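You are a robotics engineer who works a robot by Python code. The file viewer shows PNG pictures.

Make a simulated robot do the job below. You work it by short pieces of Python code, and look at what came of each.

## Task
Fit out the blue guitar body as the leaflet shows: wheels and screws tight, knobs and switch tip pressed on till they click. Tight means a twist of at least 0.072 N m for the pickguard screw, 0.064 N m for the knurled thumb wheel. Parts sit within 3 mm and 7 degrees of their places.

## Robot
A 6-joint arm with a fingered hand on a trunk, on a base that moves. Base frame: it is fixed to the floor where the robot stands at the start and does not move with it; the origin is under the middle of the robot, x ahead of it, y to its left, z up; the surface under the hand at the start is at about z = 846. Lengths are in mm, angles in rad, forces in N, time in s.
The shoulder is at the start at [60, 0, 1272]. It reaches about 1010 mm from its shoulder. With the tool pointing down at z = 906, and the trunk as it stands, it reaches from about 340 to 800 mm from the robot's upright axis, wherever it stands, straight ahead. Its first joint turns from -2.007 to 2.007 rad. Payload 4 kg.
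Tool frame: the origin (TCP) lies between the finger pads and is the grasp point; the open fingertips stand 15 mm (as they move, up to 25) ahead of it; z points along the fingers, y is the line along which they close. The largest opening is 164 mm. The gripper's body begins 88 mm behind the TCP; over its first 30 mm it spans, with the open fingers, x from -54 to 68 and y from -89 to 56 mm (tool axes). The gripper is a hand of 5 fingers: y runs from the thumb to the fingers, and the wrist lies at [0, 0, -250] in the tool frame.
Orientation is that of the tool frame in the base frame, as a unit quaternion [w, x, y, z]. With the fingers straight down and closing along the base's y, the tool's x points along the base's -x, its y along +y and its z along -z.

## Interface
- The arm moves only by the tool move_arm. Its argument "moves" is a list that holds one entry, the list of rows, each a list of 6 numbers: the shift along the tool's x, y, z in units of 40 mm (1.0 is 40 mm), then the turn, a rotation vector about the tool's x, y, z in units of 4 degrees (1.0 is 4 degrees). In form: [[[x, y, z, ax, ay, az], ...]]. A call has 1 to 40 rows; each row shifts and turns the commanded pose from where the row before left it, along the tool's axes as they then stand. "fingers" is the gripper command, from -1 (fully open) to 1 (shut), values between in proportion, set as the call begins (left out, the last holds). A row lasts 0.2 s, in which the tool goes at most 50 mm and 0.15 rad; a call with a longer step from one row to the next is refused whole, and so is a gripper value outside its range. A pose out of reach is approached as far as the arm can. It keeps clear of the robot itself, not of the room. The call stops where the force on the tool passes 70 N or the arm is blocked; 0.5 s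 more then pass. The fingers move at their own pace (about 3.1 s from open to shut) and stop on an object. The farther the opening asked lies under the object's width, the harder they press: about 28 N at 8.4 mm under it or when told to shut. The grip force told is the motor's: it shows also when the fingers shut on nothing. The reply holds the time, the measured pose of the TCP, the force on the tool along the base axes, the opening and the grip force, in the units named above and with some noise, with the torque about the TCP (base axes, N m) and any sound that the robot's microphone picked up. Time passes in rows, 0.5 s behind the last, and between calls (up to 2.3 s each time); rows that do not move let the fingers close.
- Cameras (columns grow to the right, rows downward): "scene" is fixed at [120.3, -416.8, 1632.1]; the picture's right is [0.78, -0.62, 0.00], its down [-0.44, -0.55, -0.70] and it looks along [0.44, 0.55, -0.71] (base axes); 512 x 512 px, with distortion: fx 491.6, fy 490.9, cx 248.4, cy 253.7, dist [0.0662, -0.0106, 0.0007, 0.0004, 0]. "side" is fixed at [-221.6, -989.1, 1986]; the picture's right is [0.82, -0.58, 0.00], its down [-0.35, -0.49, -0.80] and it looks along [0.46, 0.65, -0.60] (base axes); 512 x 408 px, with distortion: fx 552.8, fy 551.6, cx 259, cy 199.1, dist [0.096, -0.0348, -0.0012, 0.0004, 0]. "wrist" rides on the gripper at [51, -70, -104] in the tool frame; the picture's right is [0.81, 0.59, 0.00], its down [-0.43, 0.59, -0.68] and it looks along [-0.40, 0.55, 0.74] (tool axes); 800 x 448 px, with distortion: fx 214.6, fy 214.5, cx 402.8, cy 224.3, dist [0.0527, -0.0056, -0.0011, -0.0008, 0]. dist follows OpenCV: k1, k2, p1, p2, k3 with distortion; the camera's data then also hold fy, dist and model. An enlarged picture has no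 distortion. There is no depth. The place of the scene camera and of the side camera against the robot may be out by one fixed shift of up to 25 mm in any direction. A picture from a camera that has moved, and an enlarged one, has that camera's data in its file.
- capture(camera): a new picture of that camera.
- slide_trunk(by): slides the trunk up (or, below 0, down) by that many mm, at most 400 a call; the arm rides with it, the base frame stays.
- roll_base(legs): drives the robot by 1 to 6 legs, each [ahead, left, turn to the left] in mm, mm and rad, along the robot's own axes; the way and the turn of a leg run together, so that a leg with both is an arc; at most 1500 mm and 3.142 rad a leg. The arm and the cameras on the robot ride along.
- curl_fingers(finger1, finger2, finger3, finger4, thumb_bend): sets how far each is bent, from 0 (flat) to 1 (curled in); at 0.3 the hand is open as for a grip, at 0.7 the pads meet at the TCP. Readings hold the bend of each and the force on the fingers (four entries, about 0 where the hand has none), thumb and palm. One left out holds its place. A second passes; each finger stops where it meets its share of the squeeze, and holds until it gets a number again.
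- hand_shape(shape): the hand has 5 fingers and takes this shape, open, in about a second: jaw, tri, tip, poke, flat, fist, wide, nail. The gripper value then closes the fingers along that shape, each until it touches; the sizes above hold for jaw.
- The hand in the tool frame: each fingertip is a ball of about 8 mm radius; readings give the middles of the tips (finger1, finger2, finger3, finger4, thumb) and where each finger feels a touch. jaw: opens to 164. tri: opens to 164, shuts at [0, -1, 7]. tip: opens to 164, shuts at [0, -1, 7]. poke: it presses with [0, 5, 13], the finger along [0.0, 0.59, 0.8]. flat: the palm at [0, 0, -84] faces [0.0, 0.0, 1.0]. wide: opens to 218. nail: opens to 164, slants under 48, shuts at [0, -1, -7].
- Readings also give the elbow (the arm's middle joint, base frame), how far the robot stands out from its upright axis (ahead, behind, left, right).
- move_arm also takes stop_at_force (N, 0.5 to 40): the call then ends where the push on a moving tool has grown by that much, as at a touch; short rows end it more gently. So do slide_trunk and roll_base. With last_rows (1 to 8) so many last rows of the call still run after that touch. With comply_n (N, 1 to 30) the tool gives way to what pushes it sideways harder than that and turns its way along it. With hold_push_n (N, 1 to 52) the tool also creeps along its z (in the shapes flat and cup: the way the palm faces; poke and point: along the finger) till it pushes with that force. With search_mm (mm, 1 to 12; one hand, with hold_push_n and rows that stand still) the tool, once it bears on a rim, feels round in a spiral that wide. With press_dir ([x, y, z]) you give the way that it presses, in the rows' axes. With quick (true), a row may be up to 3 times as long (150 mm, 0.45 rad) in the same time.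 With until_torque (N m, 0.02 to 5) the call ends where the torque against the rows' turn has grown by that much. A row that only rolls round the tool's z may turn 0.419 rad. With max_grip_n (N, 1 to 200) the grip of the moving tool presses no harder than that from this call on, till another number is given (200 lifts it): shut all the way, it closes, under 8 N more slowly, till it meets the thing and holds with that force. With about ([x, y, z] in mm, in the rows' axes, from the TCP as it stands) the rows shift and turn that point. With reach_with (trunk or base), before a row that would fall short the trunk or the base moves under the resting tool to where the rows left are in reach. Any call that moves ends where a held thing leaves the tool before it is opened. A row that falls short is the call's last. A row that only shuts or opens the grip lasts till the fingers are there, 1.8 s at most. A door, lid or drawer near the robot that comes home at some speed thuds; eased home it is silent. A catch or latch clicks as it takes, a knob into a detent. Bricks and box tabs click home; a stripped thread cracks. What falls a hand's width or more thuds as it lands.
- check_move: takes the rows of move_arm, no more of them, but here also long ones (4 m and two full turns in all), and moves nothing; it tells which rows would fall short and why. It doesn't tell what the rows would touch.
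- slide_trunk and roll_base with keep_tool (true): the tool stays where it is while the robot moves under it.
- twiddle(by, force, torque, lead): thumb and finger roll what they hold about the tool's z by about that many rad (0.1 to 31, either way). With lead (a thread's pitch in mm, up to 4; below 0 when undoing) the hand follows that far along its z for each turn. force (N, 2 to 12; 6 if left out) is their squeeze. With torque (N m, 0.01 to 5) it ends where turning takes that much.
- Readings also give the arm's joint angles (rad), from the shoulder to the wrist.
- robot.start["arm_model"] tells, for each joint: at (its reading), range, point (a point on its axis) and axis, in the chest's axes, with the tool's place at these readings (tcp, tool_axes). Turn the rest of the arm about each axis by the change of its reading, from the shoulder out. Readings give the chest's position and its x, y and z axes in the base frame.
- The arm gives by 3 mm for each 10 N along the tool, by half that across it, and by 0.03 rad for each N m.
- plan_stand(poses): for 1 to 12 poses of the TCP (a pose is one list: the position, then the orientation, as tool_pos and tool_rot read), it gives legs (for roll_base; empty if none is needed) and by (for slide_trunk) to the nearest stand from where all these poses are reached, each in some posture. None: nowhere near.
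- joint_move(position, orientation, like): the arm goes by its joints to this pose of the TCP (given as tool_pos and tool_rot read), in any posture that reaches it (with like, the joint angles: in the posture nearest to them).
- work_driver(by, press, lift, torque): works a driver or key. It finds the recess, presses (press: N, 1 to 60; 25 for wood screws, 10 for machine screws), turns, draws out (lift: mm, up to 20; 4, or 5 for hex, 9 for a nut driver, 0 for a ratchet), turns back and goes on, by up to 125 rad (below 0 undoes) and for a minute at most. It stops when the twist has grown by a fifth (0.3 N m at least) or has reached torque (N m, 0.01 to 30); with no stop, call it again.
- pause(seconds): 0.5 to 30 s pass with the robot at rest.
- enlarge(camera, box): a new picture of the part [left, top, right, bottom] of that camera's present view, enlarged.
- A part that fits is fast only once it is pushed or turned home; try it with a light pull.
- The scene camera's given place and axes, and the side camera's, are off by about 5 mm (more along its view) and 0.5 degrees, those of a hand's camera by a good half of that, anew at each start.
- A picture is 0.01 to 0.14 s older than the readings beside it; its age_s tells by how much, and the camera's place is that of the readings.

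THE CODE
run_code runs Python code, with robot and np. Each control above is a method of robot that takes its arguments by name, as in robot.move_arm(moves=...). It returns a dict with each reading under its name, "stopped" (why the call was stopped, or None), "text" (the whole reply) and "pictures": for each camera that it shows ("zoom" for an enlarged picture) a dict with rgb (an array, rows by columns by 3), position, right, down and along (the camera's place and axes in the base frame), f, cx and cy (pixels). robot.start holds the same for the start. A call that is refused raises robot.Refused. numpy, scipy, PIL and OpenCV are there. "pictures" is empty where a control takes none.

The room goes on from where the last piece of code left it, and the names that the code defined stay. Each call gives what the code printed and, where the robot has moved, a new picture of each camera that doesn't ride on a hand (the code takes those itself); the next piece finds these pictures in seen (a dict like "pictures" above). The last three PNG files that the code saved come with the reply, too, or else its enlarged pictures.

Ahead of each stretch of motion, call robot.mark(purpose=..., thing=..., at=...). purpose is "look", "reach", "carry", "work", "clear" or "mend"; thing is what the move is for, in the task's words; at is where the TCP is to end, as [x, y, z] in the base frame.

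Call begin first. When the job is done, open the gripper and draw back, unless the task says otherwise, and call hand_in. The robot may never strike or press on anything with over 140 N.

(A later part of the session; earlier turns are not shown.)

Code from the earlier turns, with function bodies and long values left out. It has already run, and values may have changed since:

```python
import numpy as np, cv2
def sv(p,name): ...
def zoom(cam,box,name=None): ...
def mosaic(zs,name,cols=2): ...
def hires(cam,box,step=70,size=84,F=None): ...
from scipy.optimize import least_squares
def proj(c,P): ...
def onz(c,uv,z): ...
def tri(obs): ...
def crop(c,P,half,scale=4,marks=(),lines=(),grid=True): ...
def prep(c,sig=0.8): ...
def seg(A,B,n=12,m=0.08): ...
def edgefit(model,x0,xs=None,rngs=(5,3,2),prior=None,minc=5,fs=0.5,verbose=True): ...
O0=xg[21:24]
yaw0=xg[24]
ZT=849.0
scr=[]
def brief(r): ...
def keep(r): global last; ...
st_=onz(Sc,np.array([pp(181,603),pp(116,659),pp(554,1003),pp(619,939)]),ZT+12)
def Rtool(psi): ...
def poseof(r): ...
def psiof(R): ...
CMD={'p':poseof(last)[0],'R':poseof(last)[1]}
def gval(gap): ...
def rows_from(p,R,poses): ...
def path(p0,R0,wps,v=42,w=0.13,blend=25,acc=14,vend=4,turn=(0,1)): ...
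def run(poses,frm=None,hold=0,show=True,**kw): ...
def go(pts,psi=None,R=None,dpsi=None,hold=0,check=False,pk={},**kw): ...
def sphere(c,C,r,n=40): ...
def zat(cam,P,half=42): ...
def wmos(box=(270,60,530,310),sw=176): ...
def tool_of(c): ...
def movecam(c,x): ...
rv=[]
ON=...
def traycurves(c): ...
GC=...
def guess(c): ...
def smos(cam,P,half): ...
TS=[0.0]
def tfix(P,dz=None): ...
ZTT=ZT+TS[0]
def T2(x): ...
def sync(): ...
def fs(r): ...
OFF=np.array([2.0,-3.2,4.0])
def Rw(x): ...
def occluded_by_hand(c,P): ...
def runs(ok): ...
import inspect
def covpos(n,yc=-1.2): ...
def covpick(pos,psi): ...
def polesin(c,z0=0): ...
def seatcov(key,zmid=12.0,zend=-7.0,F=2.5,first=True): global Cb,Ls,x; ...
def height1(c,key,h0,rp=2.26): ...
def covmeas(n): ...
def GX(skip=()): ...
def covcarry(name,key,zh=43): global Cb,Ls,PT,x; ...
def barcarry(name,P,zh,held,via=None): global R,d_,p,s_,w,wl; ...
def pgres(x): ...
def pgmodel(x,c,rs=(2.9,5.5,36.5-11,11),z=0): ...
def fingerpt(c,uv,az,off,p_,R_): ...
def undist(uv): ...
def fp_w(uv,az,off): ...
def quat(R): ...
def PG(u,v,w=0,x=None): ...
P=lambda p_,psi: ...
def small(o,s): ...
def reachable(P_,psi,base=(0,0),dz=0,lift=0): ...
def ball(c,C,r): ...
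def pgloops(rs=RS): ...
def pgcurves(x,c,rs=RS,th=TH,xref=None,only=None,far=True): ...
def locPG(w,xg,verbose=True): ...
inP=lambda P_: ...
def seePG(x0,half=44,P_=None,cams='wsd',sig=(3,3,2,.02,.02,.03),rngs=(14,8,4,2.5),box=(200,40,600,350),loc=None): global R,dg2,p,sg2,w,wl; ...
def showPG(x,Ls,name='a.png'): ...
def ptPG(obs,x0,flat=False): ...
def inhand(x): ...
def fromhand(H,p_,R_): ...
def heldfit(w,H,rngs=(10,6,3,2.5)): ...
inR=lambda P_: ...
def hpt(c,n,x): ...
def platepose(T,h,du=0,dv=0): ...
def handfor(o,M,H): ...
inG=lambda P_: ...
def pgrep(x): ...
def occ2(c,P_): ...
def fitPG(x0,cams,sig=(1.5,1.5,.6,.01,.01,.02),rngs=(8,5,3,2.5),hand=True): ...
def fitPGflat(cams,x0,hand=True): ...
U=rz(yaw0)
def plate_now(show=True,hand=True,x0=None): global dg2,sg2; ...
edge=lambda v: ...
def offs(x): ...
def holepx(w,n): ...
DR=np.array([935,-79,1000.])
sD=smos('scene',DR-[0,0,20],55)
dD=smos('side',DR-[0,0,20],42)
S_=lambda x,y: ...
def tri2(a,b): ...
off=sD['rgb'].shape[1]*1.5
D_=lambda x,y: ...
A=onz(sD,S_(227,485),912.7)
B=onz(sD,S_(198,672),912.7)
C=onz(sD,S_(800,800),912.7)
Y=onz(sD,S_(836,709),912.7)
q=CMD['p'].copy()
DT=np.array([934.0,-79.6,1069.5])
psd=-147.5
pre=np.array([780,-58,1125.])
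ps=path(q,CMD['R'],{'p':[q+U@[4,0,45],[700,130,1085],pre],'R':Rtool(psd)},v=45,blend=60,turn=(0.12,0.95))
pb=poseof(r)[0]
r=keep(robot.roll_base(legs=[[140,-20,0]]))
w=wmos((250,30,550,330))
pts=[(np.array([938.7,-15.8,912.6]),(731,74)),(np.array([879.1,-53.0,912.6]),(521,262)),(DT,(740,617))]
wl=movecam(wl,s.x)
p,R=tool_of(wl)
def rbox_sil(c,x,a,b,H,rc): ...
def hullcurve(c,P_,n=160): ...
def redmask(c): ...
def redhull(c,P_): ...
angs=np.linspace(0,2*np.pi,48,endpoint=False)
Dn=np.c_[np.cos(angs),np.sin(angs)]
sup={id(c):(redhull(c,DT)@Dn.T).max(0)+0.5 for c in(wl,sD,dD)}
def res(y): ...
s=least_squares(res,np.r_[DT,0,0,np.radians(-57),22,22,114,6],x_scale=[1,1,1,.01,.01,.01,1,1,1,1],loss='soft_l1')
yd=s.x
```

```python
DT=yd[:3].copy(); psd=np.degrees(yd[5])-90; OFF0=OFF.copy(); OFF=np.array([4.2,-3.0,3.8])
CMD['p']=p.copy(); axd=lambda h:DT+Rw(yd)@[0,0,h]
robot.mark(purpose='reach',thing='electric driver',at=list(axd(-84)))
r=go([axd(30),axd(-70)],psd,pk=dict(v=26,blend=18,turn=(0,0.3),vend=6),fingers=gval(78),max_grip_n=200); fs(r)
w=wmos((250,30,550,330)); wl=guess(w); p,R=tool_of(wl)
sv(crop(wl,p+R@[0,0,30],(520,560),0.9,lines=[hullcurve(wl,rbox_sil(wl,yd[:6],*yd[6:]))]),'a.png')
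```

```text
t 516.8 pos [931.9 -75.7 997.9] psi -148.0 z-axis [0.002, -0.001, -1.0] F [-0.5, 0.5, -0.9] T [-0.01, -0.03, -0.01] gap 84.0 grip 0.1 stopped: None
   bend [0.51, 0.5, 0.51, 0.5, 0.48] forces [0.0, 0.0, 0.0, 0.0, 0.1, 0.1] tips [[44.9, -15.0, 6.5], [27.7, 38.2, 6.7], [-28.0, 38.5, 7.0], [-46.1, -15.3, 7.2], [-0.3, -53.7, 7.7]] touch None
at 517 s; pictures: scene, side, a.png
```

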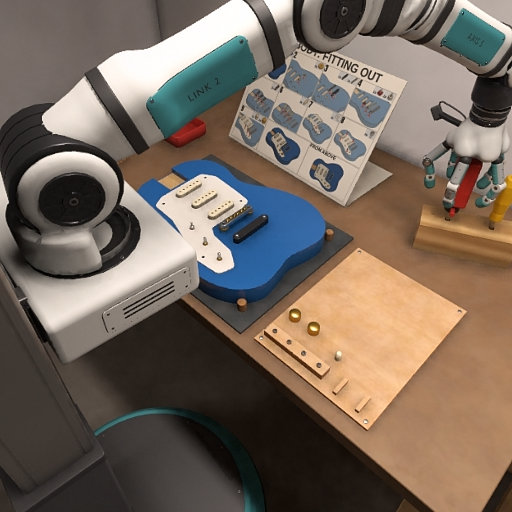

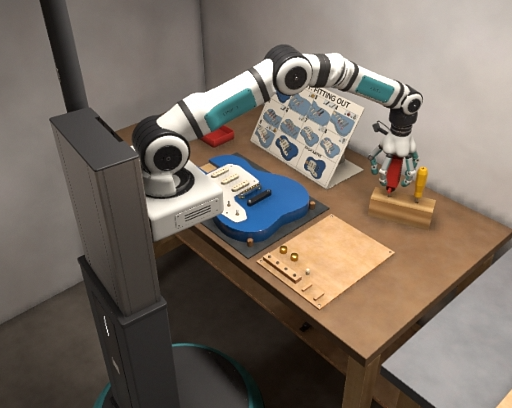

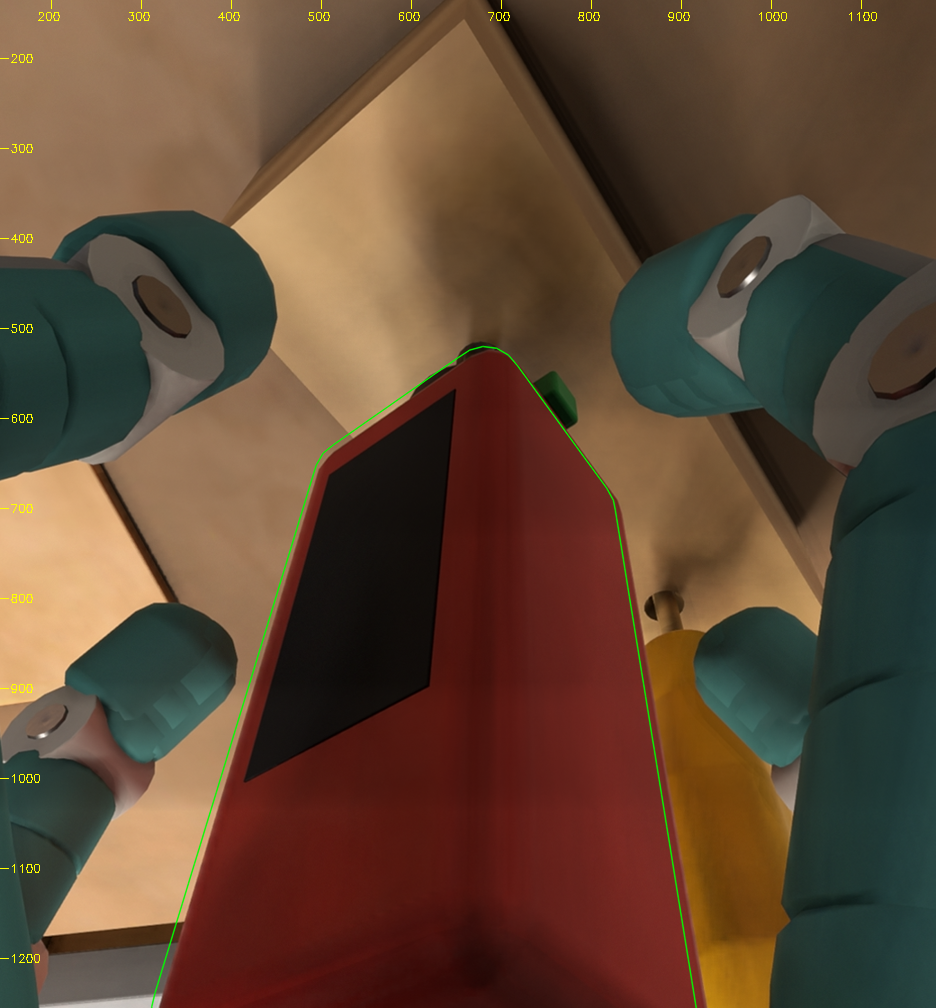

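```python
def boxfit(c,x0,ymax=1150,sig=(2,2,1.,.01,.01,.03)):
    cr=dict(c); im=c['rgb'].astype(np.float32); g=np.clip((im[...,0]-im[...,1]*1.6)/(im[...,0]+20)*300+80,0,255).astype(np.uint8); cr['rgb']=np.dstack([g]*3); prep(cr)
    L0=hullcurve(c,rbox_sil(c,x0,*yd[6:]),400); uv=proj(c,L0); hh,ww=c['rgb'].shape[:2]; ok=(uv[:,1]<ymax)&(uv[:,1]>8)&(uv[:,0]>8)&(uv[:,0]<ww-8)
    ui=np.clip(np.round(uv).astype(int),0,[ww-1,hh-1]); ok&=~occluded_by_hand(c,L0)
    Lb_=(L0-x0[:3])@Rw(x0); K=runs(ok)
    x=edgefit(lambda x:[(cr,Lb_[r_]@Rw(x).T+x[:3]) for r_ in K],x0,xs=[1,1,1,.01,.01,.02],rngs=(16,9,5,3),fs=1.0,prior=lambda x:(x-x0)/np.array(sig)*2); return x
xd=boxfit(wl,yd[:6],sig=(2,2,1,.002,.002,.01)); eh=R.T@(xd[:3]+Rw(xd)@[0,0,-85]-p); print('in tool',R.T@(xd[:3]-p),eh,np.degrees(xd[5]-yd[5]))
q=CMD['p'].copy(); dq=R@[eh[0],eh[1],0]; gapz=84+(R.T@(xd[:3]-p))[2]; print(dq,gapz)
r=run([(q+dq*min(1,(k+1)/2)-[0,0,d],CMD['R']) for k,d in enumerate([3,7,10,12,13.5,15,16.2,17.4,18.6,19.8,21,22.2])],stop_at_force=2.5); fs(r)
```

```text
edgefit n 252 med|r| 0.33 inl 0.95
in tool [ -0.73   0.45 -70.57] [ 0.05  0.47 14.42] 0.23888551518739598
[ 0.29 -0.37  0.  ] 13.42856945335835
t 519.6 pos [929.5 -77.4 979.4] psi -148.0 z-axis [0.002, -0.001, -1.0] F [-0.2, 0.4, 0.6] T [-0.02, -0.02, -0.03] gap 77.6 grip 0.0 stopped: stopped in row 12: the force on the tool changed by as much as was asked; the commanded pose now lies on the row's line, as far along as the tool got
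   bend [0.51, 0.51, 0.51, 0.51, 0.51] forces [0.0, 0.1, 0.0, 0.0, 0.1, 1.0] tips [[44.9, -15.0, 6.5], [27.4, 37.4, 7.3], [-28.0, 37.8, 7.4], [-44.1, -13.7, 7.6], [-0.3, -47.0, 7.6]] touch None
at 520 s; pictures: scene, side
```

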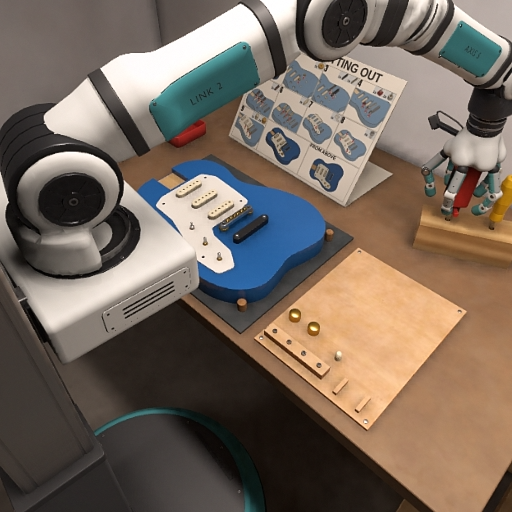

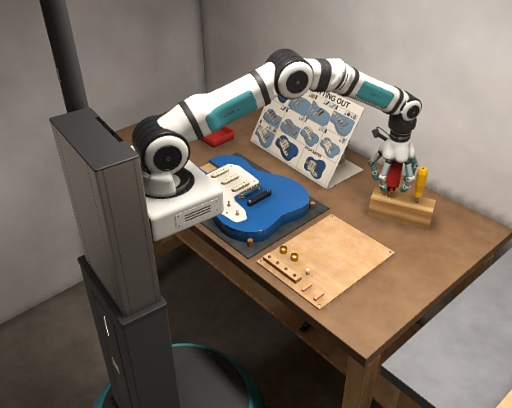

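```python
r=run([],hold=5,fingers=1,max_grip_n=200); fs(r); print([l for l in r['text'].split('\n') if 'sound' in l or 'hear' in l])
w=wmos((250,30,550,330)); wl=guess(w); p,R=tool_of(wl); DRV_GRIP=(poseof(r)[0].copy(),poseof(r)[1].copy())
xd=boxfit(wl,np.r_[p+R@[0,0,-88],yd[3:6]],sig=(2,2,1.5,.02,.02,.02)); print('top in tool',R.T@(xd[:3]-p),'axis',R.T@Rw(xd)[:,2],np.degrees(xd[5]-yd[5]))
sD2=zat('scene',np.array([936,-79,945.]),30)
mosaic([crop(wl,p+R@[0,0,10],(420,480),0.8,lines=[hullcurve(wl,rbox_sil(wl,xd,*yd[6:]))]),cv2.resize(sD2['rgb'],None,fx=1.5,fy=1.5)],'a.png')
```

```text
t 523.0 pos [929.1 -77.1 977. ] psi -148.0 z-axis [0.001, -0.004, -1.0] F [-1.4, -2.7, 1.2] T [-0.16, 0.08, 0.01] gap 42.5 grip 28.0 stopped: None
   bend [0.6, 0.61, 0.6, 0.61, 0.6] forces [24.9, 22.3, 21.5, 21.2, 24.6, 7.1] tips [[27.1, -9.5, 6.0], [16.1, 24.1, 6.4], [-17.4, 22.8, 5.6], [-24.9, -7.5, 6.2], [0.2, -25.6, 5.2]] touch [[22.8, -8.8, 6.9], [14.5, 17.7, 6.0], [-14.0, 20.6, 6.3], [-21.0, -8.9, 5.2], [1.2, -22.0, 4.7]]
[]
edgefit n 121 med|r| 0.23 inl 0.95
top in tool [  3.76   0.04 -87.56] axis [-0.  0. -1.] 0.18847683505800833
at 523 s; pictures: scene, side, a.png
```

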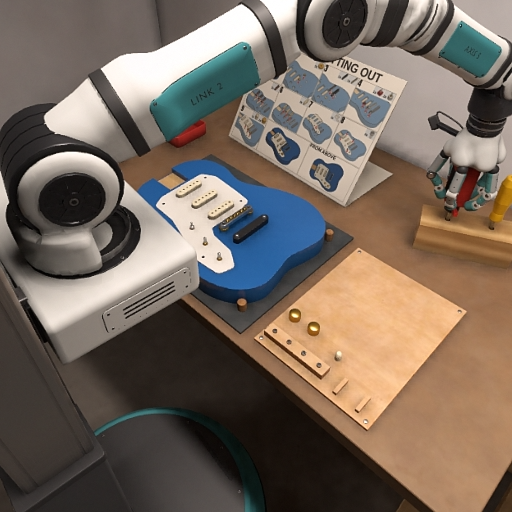

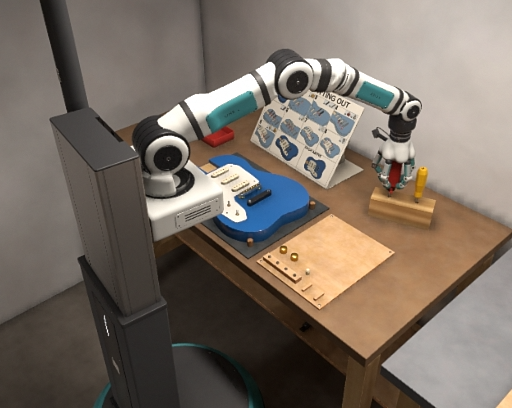

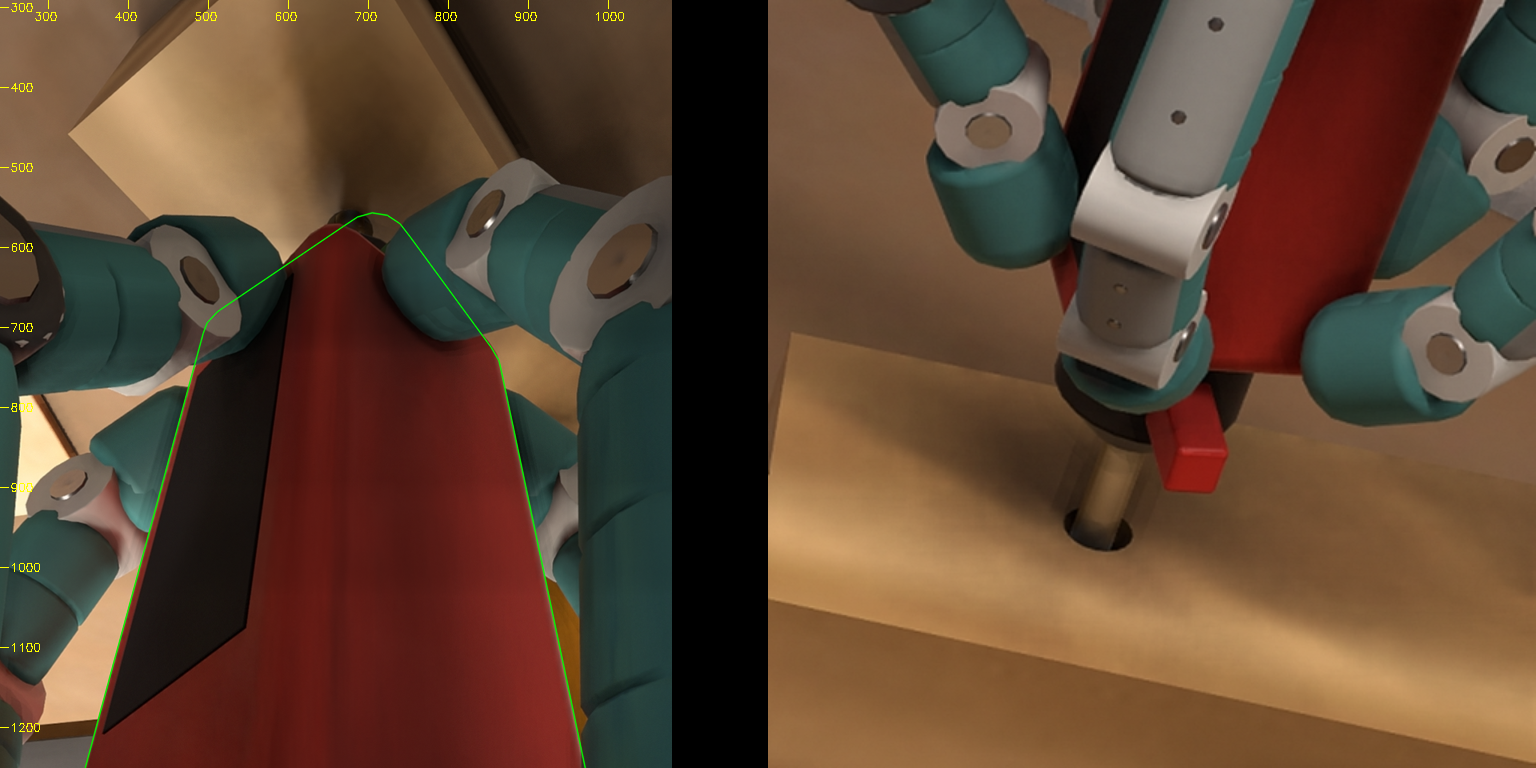

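```python
robot.mark(purpose='carry',thing='electric driver',at=[500,-143,1000])
sync(); q=CMD['p'].copy()
r=run([(q+[-0.2,-0.4,d],CMD['R']) for d in(3,9,18,30,44,58,70,78)],hold=2); fs(r); print(r.get('mean force'))
w=wmos((300,60,500,260)); wl=guess(w); p,R=tool_of(wl)
sD2=zat('scene',np.array([936,-79,985.]),42); dD2=zat('side',np.array([936,-79,985.]),36)
mosaic([cv2.resize(sD2['rgb'],None,fx=1.6,fy=1.6,interpolation=cv2.INTER_CUBIC),cv2.resize(dD2['rgb'],None,fx=1.6,fy=1.6,interpolation=cv2.INTER_CUBIC)],'a.png'); sv(w,'b.png')
```

```text
t 525.7 pos [ 930.3  -76.  1056. ] psi -148.1 z-axis [0.002, 0.001, -1.0] F [0.0, -0.2, -3.1] T [0.01, 0.01, 0.01] gap 42.1 grip 27.9 stopped: None
   bend [0.6, 0.61, 0.6, 0.62, 0.6] forces [28.1, 22.5, 22.2, 21.9, 26.6, 6.4] tips [[27.1, -9.5, 6.0], [15.3, 21.1, 6.0], [-16.4, 24.8, 5.5], [-25.0, -7.8, 5.8], [0.2, -25.6, 5.2]] touch [[23.1, -7.3, 5.9], [15.1, 17.8, 5.9], [-13.5, 21.6, 5.9], [-19.8, -9.2, 6.3], [1.5, -21.5, 5.8]]
[0.21, -0.05, -3.19]
at 526 s; pictures: scene, side, a.png, b.png
```

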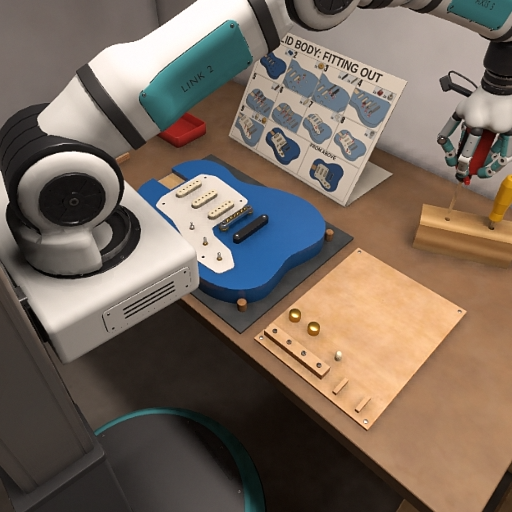

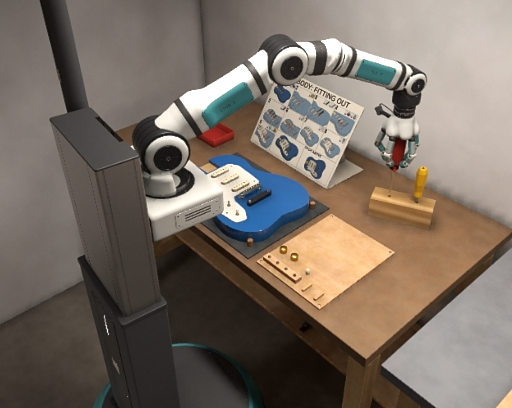

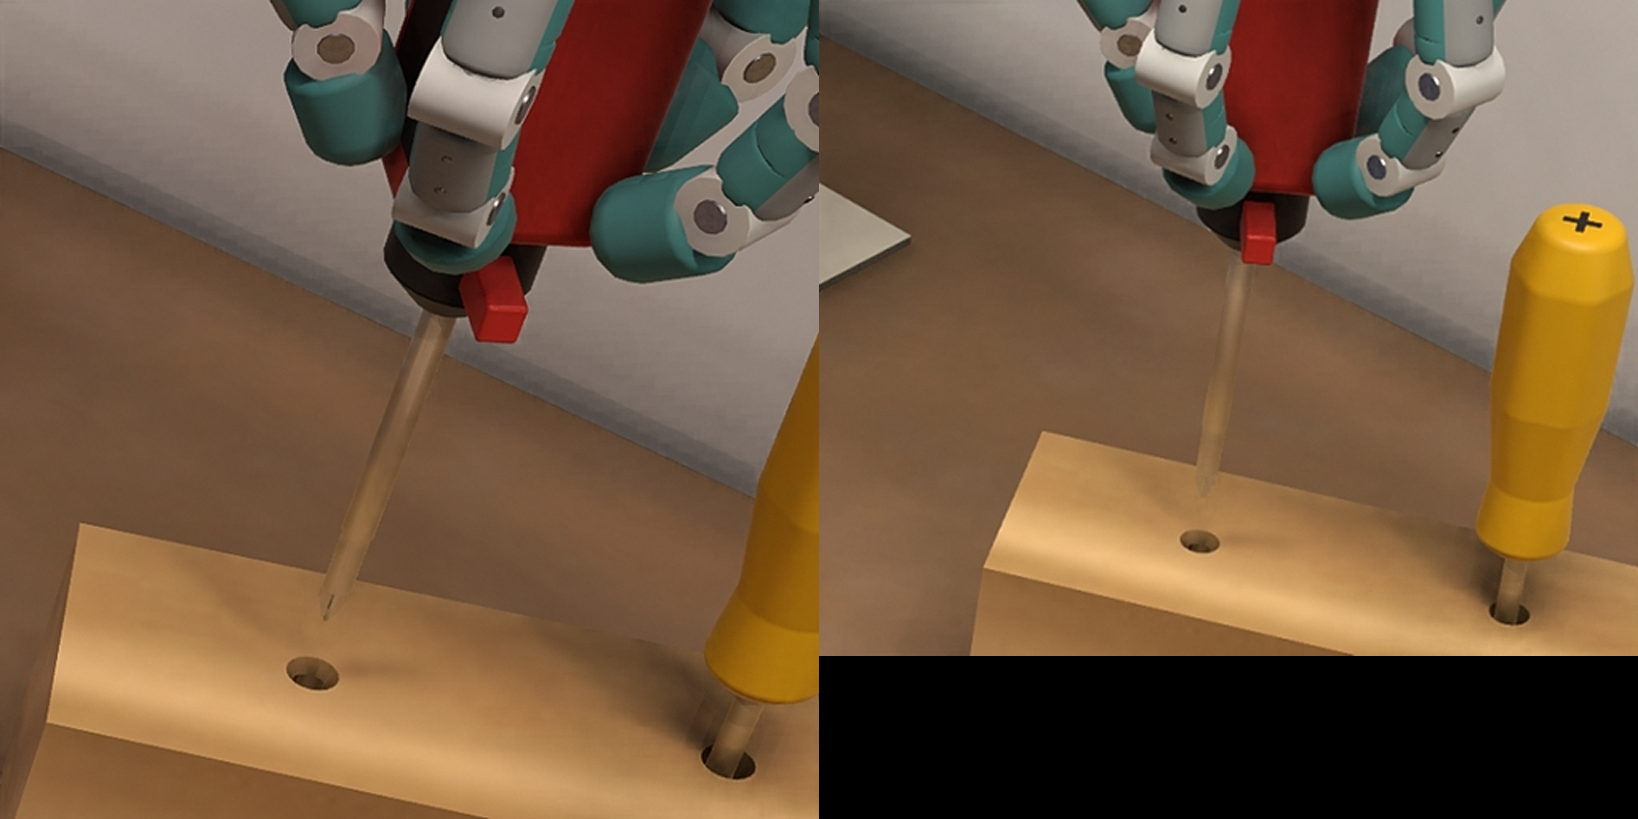

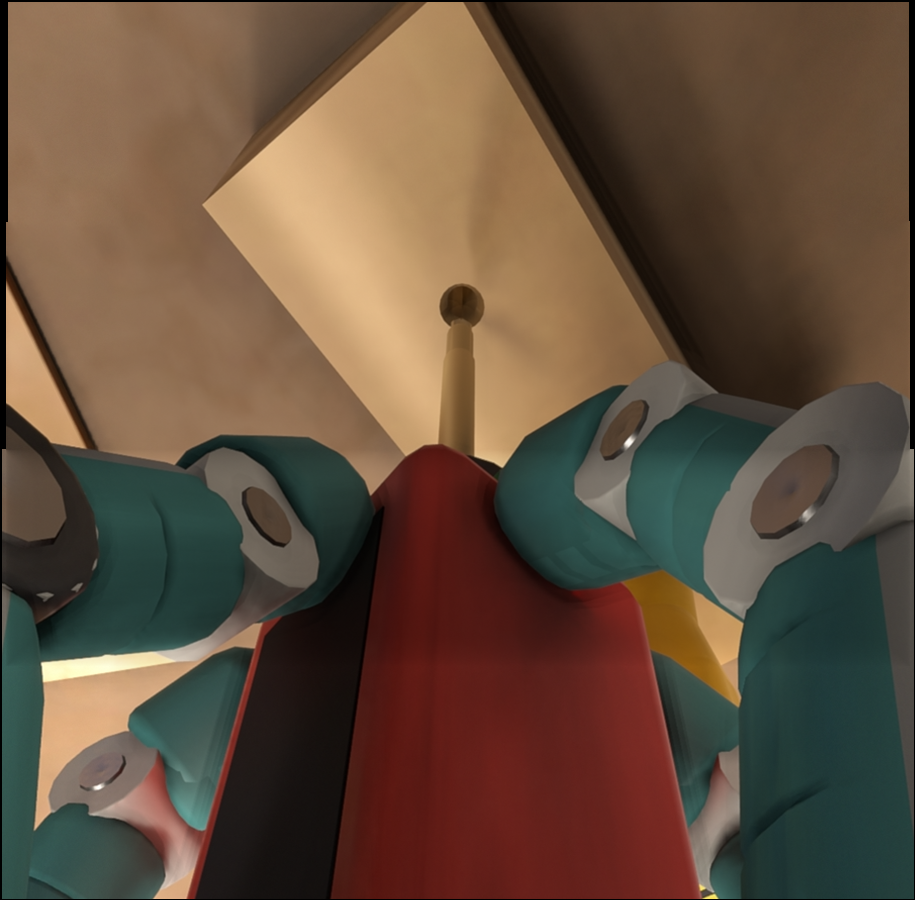

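```python
RH=np.array([936.7,-78.9,912.6]); RA_,RB_=np.array([938.7,-15.8,912.6]),np.array([879.1,-53.0,912.6])
print(onz(sD2,np.array([313,673])/1.6,912.6),onz(dD2,np.array([1199-819,541])/1.6,912.6))
def locpts(w,pts,wt=1.0):
    c=guess(w)
    def res(y): cc=movecam(c,y); return np.r_[np.concatenate([proj(cc,P_)-u for P_,u in pts])*wt,y[:2]/1.5,y[2]/0.7,y[3:5]/0.001,y[5]/0.004]
    s=least_squares(res,np.zeros(6),x_scale=[1,1,1,.005,.005,.005]); o=movecam(c,s.x); p_,R_=tool_of(o); print('located',p_,'%.2f'%psiof(R_),'minus reading',p_-poseof(last)[0],np.round(s.fun[:-6],1)); return o
wl=locpts(w,[(RH,(462,306)),(RB_,(203,205))]); p,R=tool_of(wl)
def shaftlines(c,T,A,segs=((30,72,3.0),(9,22,2.5))):
    """T tip, A unit vector up the shaft (world)"""
    L=[]
    for a,b,r_ in segs:
        n=np.cross(A,T-c['position']); n/=np.linalg.norm(n); L+=[seg(T+A*a+s_*n*r_,T+A*b+s_*n*r_,24) for s_ in(-1,1)]
    return L
tipS,tipD=np.array([326,621])/1.6,np.array([1203-819,497])/1.6
def res(y):
    T=y[:3]; A=np.r_[y[3:5],1]; A/=np.linalg.norm(A)
    def dl(c,u): a,b=proj(c,T),proj(c,T+A*50); t=(b-a)/np.linalg.norm(b-a); return (np.array(u)-a)@[-t[1],t[0]]
    return np.r_[proj(sD2,T)-tipS,proj(dD2,T)-tipD,dl(wl,(460.5,335)),dl(wl,(457,440)),dl(sD2,np.array([435,325])/1.6),dl(dD2,np.array([1238-819,280])/1.6)]
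s=least_squares(res,[936,-79,927,0,0],x_scale=[1,1,1,.01,.01]); print(s.x,np.round(s.fun,1))
def mod(y): 
    A=np.r_[y[3:5],1]; A/=np.linalg.norm(A); return [(c,l) for c in(wl,sD2,dD2) for l in shaftlines(c,y[:3],A,((30,62 if c is wl else 74,y[5]),(9,22,y[6])))]
y=edgefit(mod,np.r_[s.x,3,2.5],xs=[1,1,1,.01,.01,1,1],rngs=(3,2),minc=3,prior=lambda y:np.r_[(proj(sD2,y[:3])-tipS)*2,(proj(dD2,y[:3])-tipD)*2]); A=np.r_[y[3:5],1]; A/=np.linalg.norm(A)
TIP=R.T@(y[:3]-p); AX=R.T@A; print(y,'tip in tool',TIP,'axis',np.round(AX,4))
mosaic([crop(c,y[:3]+A*30,h_,sc_,lines=[l for cc,l in mod(y) if cc is c],marks=[y[:3]]) for c,h_,sc_ in((wl,(60,100),4),(sD2,(80,130),3),(dD2,(60,100),4))],'a.png',3)
```

```text
[937.52 -78.28 912.6 ] [937.34 -77.65 912.6 ]
located [ 934.19  -79.72 1060.06] -147.86 minus reading [ 3.89 -3.72  4.06] [-0.6 -0.8  0.6  0.6]
[936.84 -77.06 927.28  -0.     0.  ] [-0.2 -0.5  0.3  0.6 -0.1 -0.1  0.5 -0.9]
edgefit n 270 med|r| 0.31 inl 0.94
[936.71 -76.81 927.3   -0.     0.     3.31   2.94] tip in tool [  3.44  -1.23 132.77] axis [-0. -0. -1.]
at 526 s; pictures: a.png
```

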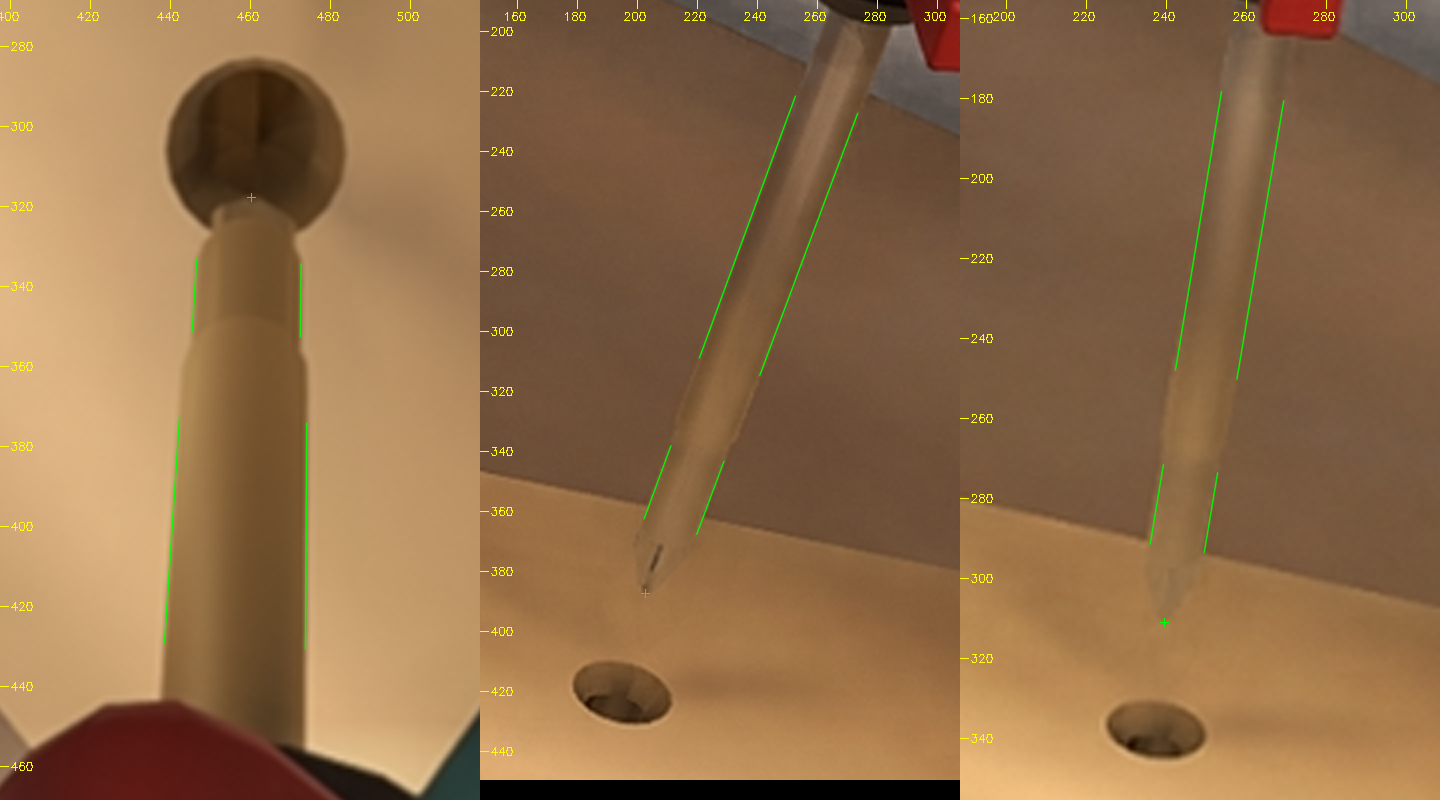

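```python
from PIL import Image
for nm,cam in (('a','scene'),('b','side'),('c','wrist')):
    im=robot.capture(camera=cam)['pictures'][cam]['rgb']
    Image.fromarray(im).resize((im.shape[1]*2,im.shape[0]*2) if cam!='wrist' else (1200,672),Image.LANCZOS).save(nm+'.png')
print(last['text'])
print(CMD)
```

```text
t: 525.7
tool_pos: [930.3, -76.0, 1056.0]
tool_rot: [0.0, 0.961, 0.275, 0.001]
wrist_force: [0.0, -0.2, -3.1]
mean force: [0.21, -0.05, -3.19]
wrist_torque: [0.01, 0.01, 0.01]
finger_gap: 42.1
finger_force: 27.9
shape: jaw
bend: [0.6, 0.61, 0.6, 0.62, 0.6]
finger forces: [28.1, 22.5, 22.2, 21.9, 26.6, 6.4]
fingertips: [[27.1, -9.5, 6.0], [15.3, 21.1, 6.0], [-16.4, 24.8, 5.5], [-25.0, -7.8, 5.8], [0.2, -25.6, 5.2]]
touch: [[23.1, -7.3, 5.9], [15.1, 17.8, 5.9], [-13.5, 21.6, 5.9], [-19.8, -9.2, 6.3], [1.5, -21.5, 5.8]]
joint angles: [0.211, 0.99, 0.0, 0.99, 0.0, 1.157, 0.803]
elbow: [546.0, 4.2, 1435.5]
joints allow a turn about the tool's z of: [2.094, -3.665]
trunk travel left (down, up): [-800.0, 190.0]
robot x, y, heading: [178.7, 71.8, 0.001]
stands out: [819.0, 335.0, 308.0, 308.0]
chest position: [182.1, 69.1, 1271.6]
chest axes: [[1.0, 0.0002, -0.0026], [-0.0002, 1.0, -0.0002], [0.0026, 0.0002, 1.0]]
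{'p': array([ 933.1,  -80.5, 1058.8]), 'R': array([[ 0.85,  0.53,  0.  ],
       [ 0.53, -0.85, -0.  ],
       [-0.  ,  0.  , -1.  ]])}
at 526 s; pictures: a.png, b.png, c.png
```

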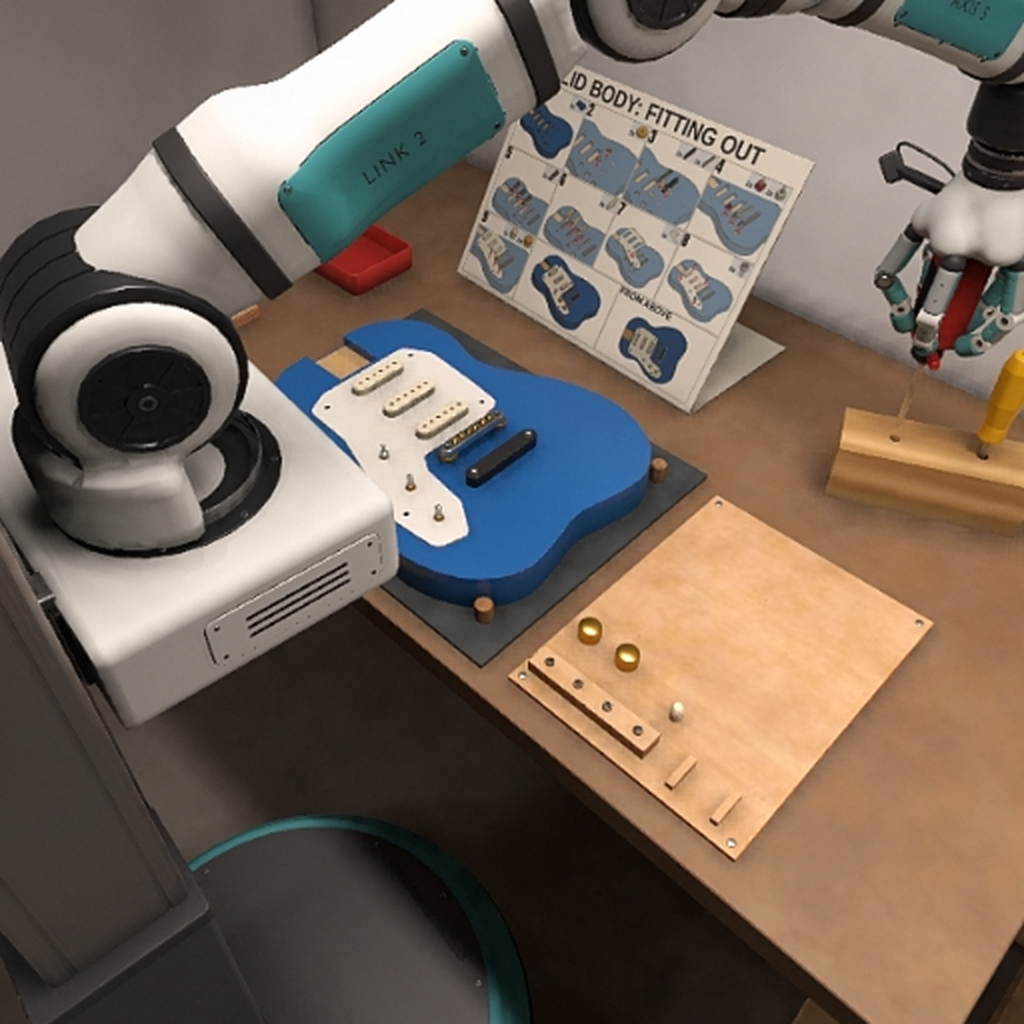

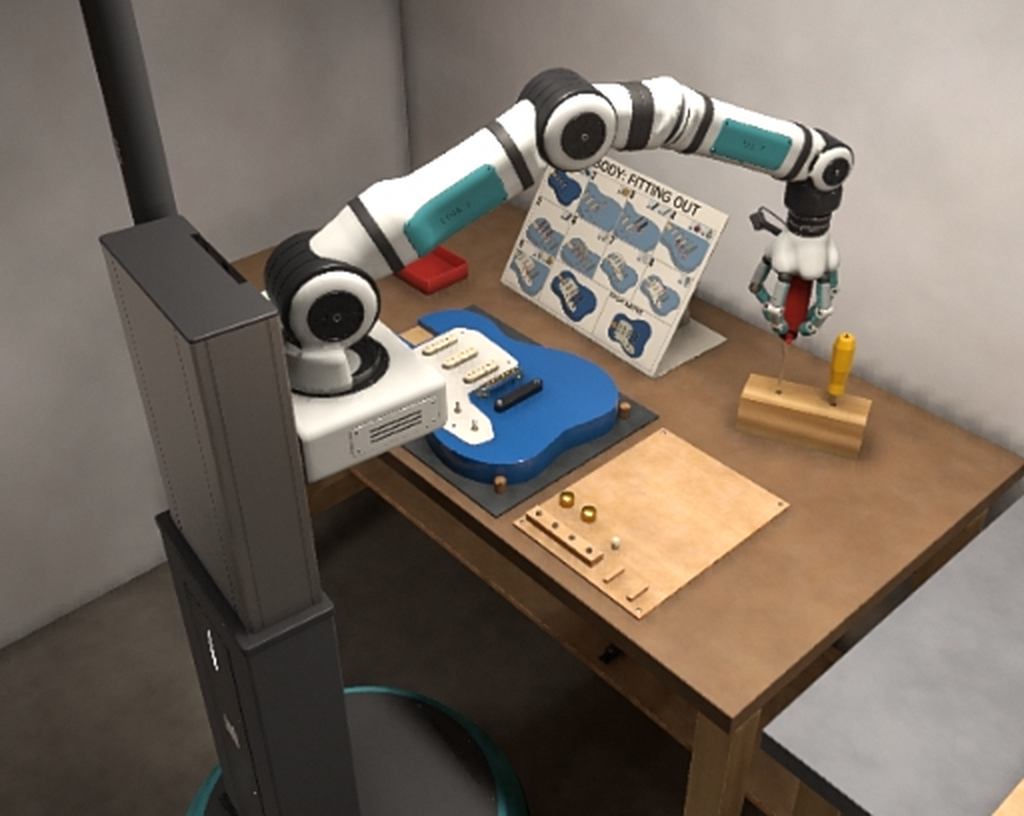

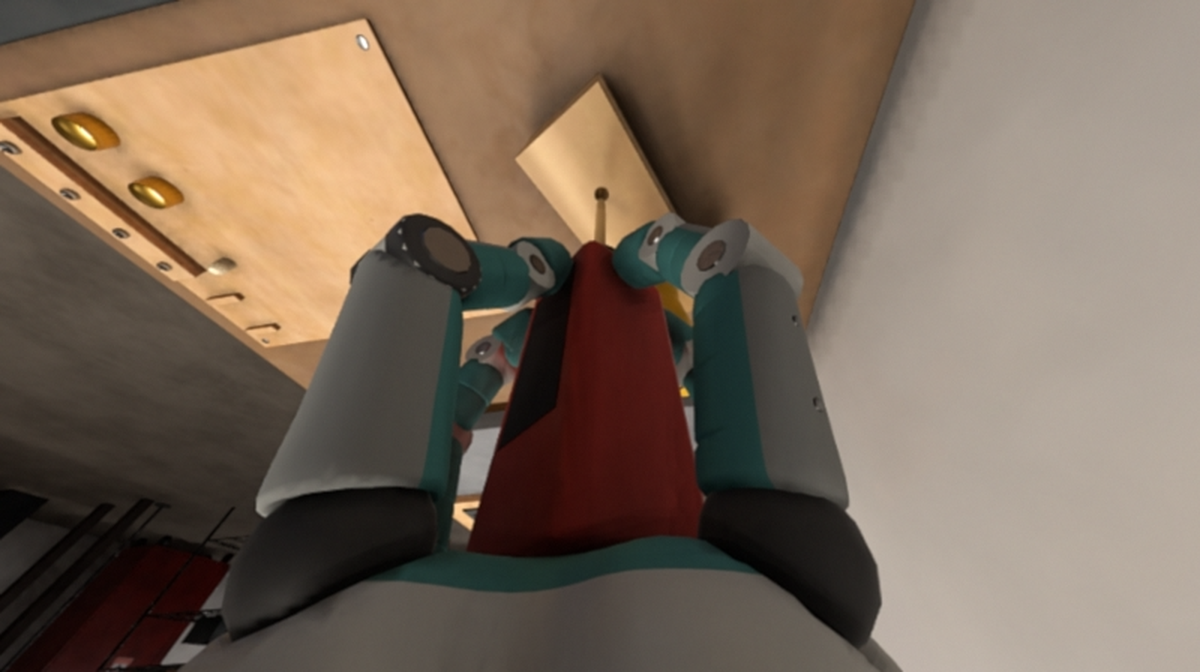

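```python
h=hires('scene',[228,95,385,205]); sv(h,'a.png'); print(h['rgb'].shape)
z1=zoom('scene',[435,125,512,202]); z2=zoom('scene',[255,305,340,390]); mosaic([z1,z2],'b.png')
print(scr, TIP, AX, OFF, GC, O0, yaw0)
```

```text
(670, 955, 3)
[array([490.95, -41.29,   2.83,   4.55]), array([494.95, -75.25,   2.94,   4.52]), array([ 499.21, -109.1 ,    0.72,    4.65]), array([ 503.15, -143.12,    2.92,    4.54])] [  3.44  -1.23 132.77] [-0. -0. -1.] [ 4.2 -3.   3.8] {'m': (0.07, 54.04), 'n': (0.13, 108.12), 'sw': (-82.04, 4.03), 'P1': (-94.06, -51.12), 'P2': (-104.2, -104.12), 'Hpot': (-123.13, -76.01), 'Hbr': (56.12, -6.99), 'Hnn': (-71.9, 112.2), 'Hnf': (59.28, 116.2)} [593.43 260.6  893.77] 0.1213747135769725
at 526 s; pictures: a.png, b.png
```

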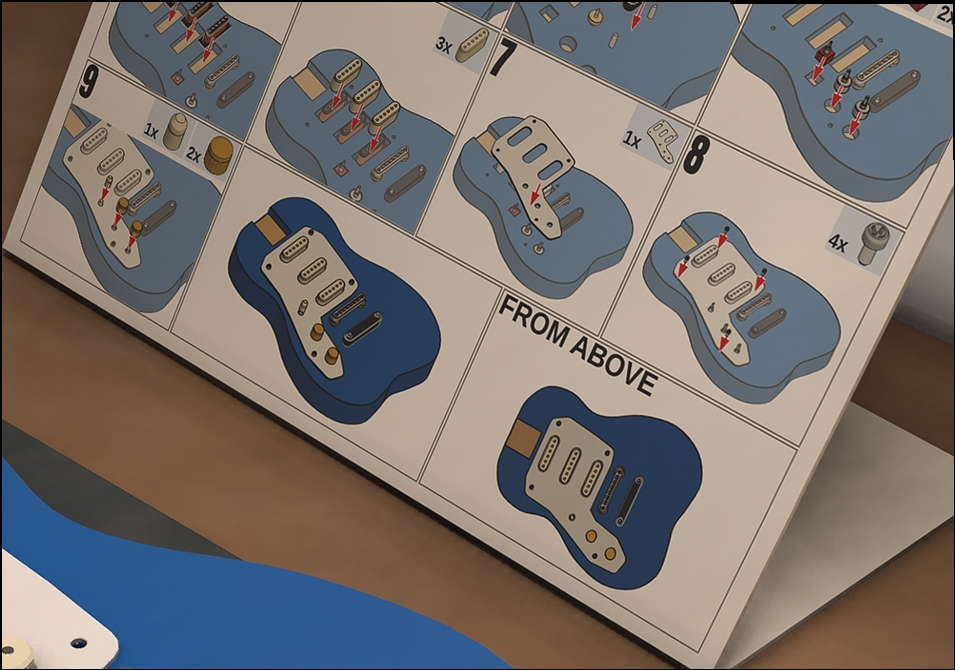

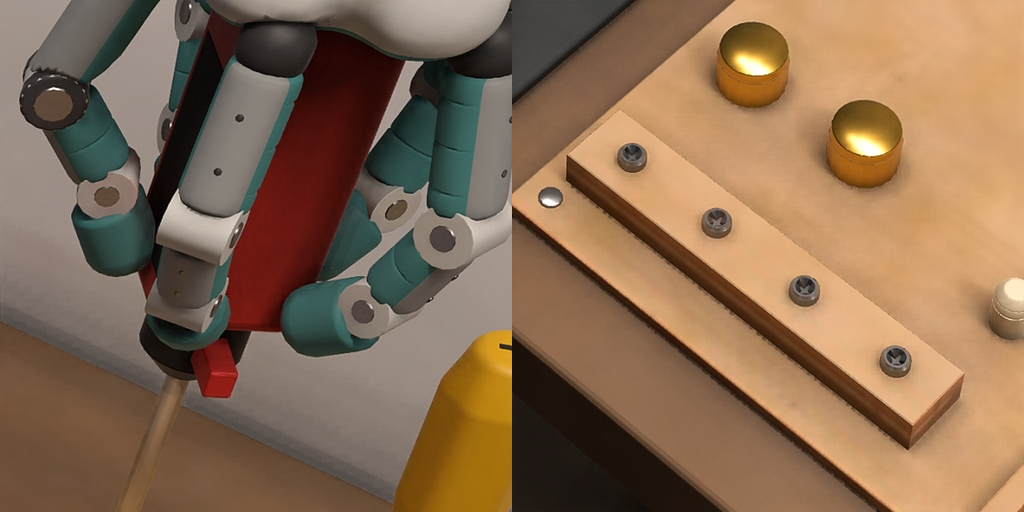

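```python
print(np.array(st_), ZT, ZTT, TS, ON)
SC=smos('scene',[497,-90,865],45); SD=smos('side',[497,-90,865],35)
print(SC['rgb'].shape,SD['rgb'].shape,SC['f'],SD['f'])
L=[tfix(l) for l in traycurves(SC)]
Image.fromarray(crop(SC,[497,-92,865],(250,220),2,lines=L)).save('a.png')
Image.fromarray(crop(SD,[497,-92,865],(170,150),3,lines=L)).save('b.png')
```

```text
[[ 500.24  -24.5   861.  ]
 [ 477.11  -27.22  861.  ]
 [ 493.1  -160.82  861.  ]
 [ 516.22 -158.41  861.  ]] 849.0 851.2 [2.2] {'screw2', 'screw4', 'tip', 'screw1', 'knob1', 'knob2', 'screw3'}
(512, 548, 3) (410, 511, 3) 3004.7 3374.9
at 526 s; pictures: a.png, b.png
```

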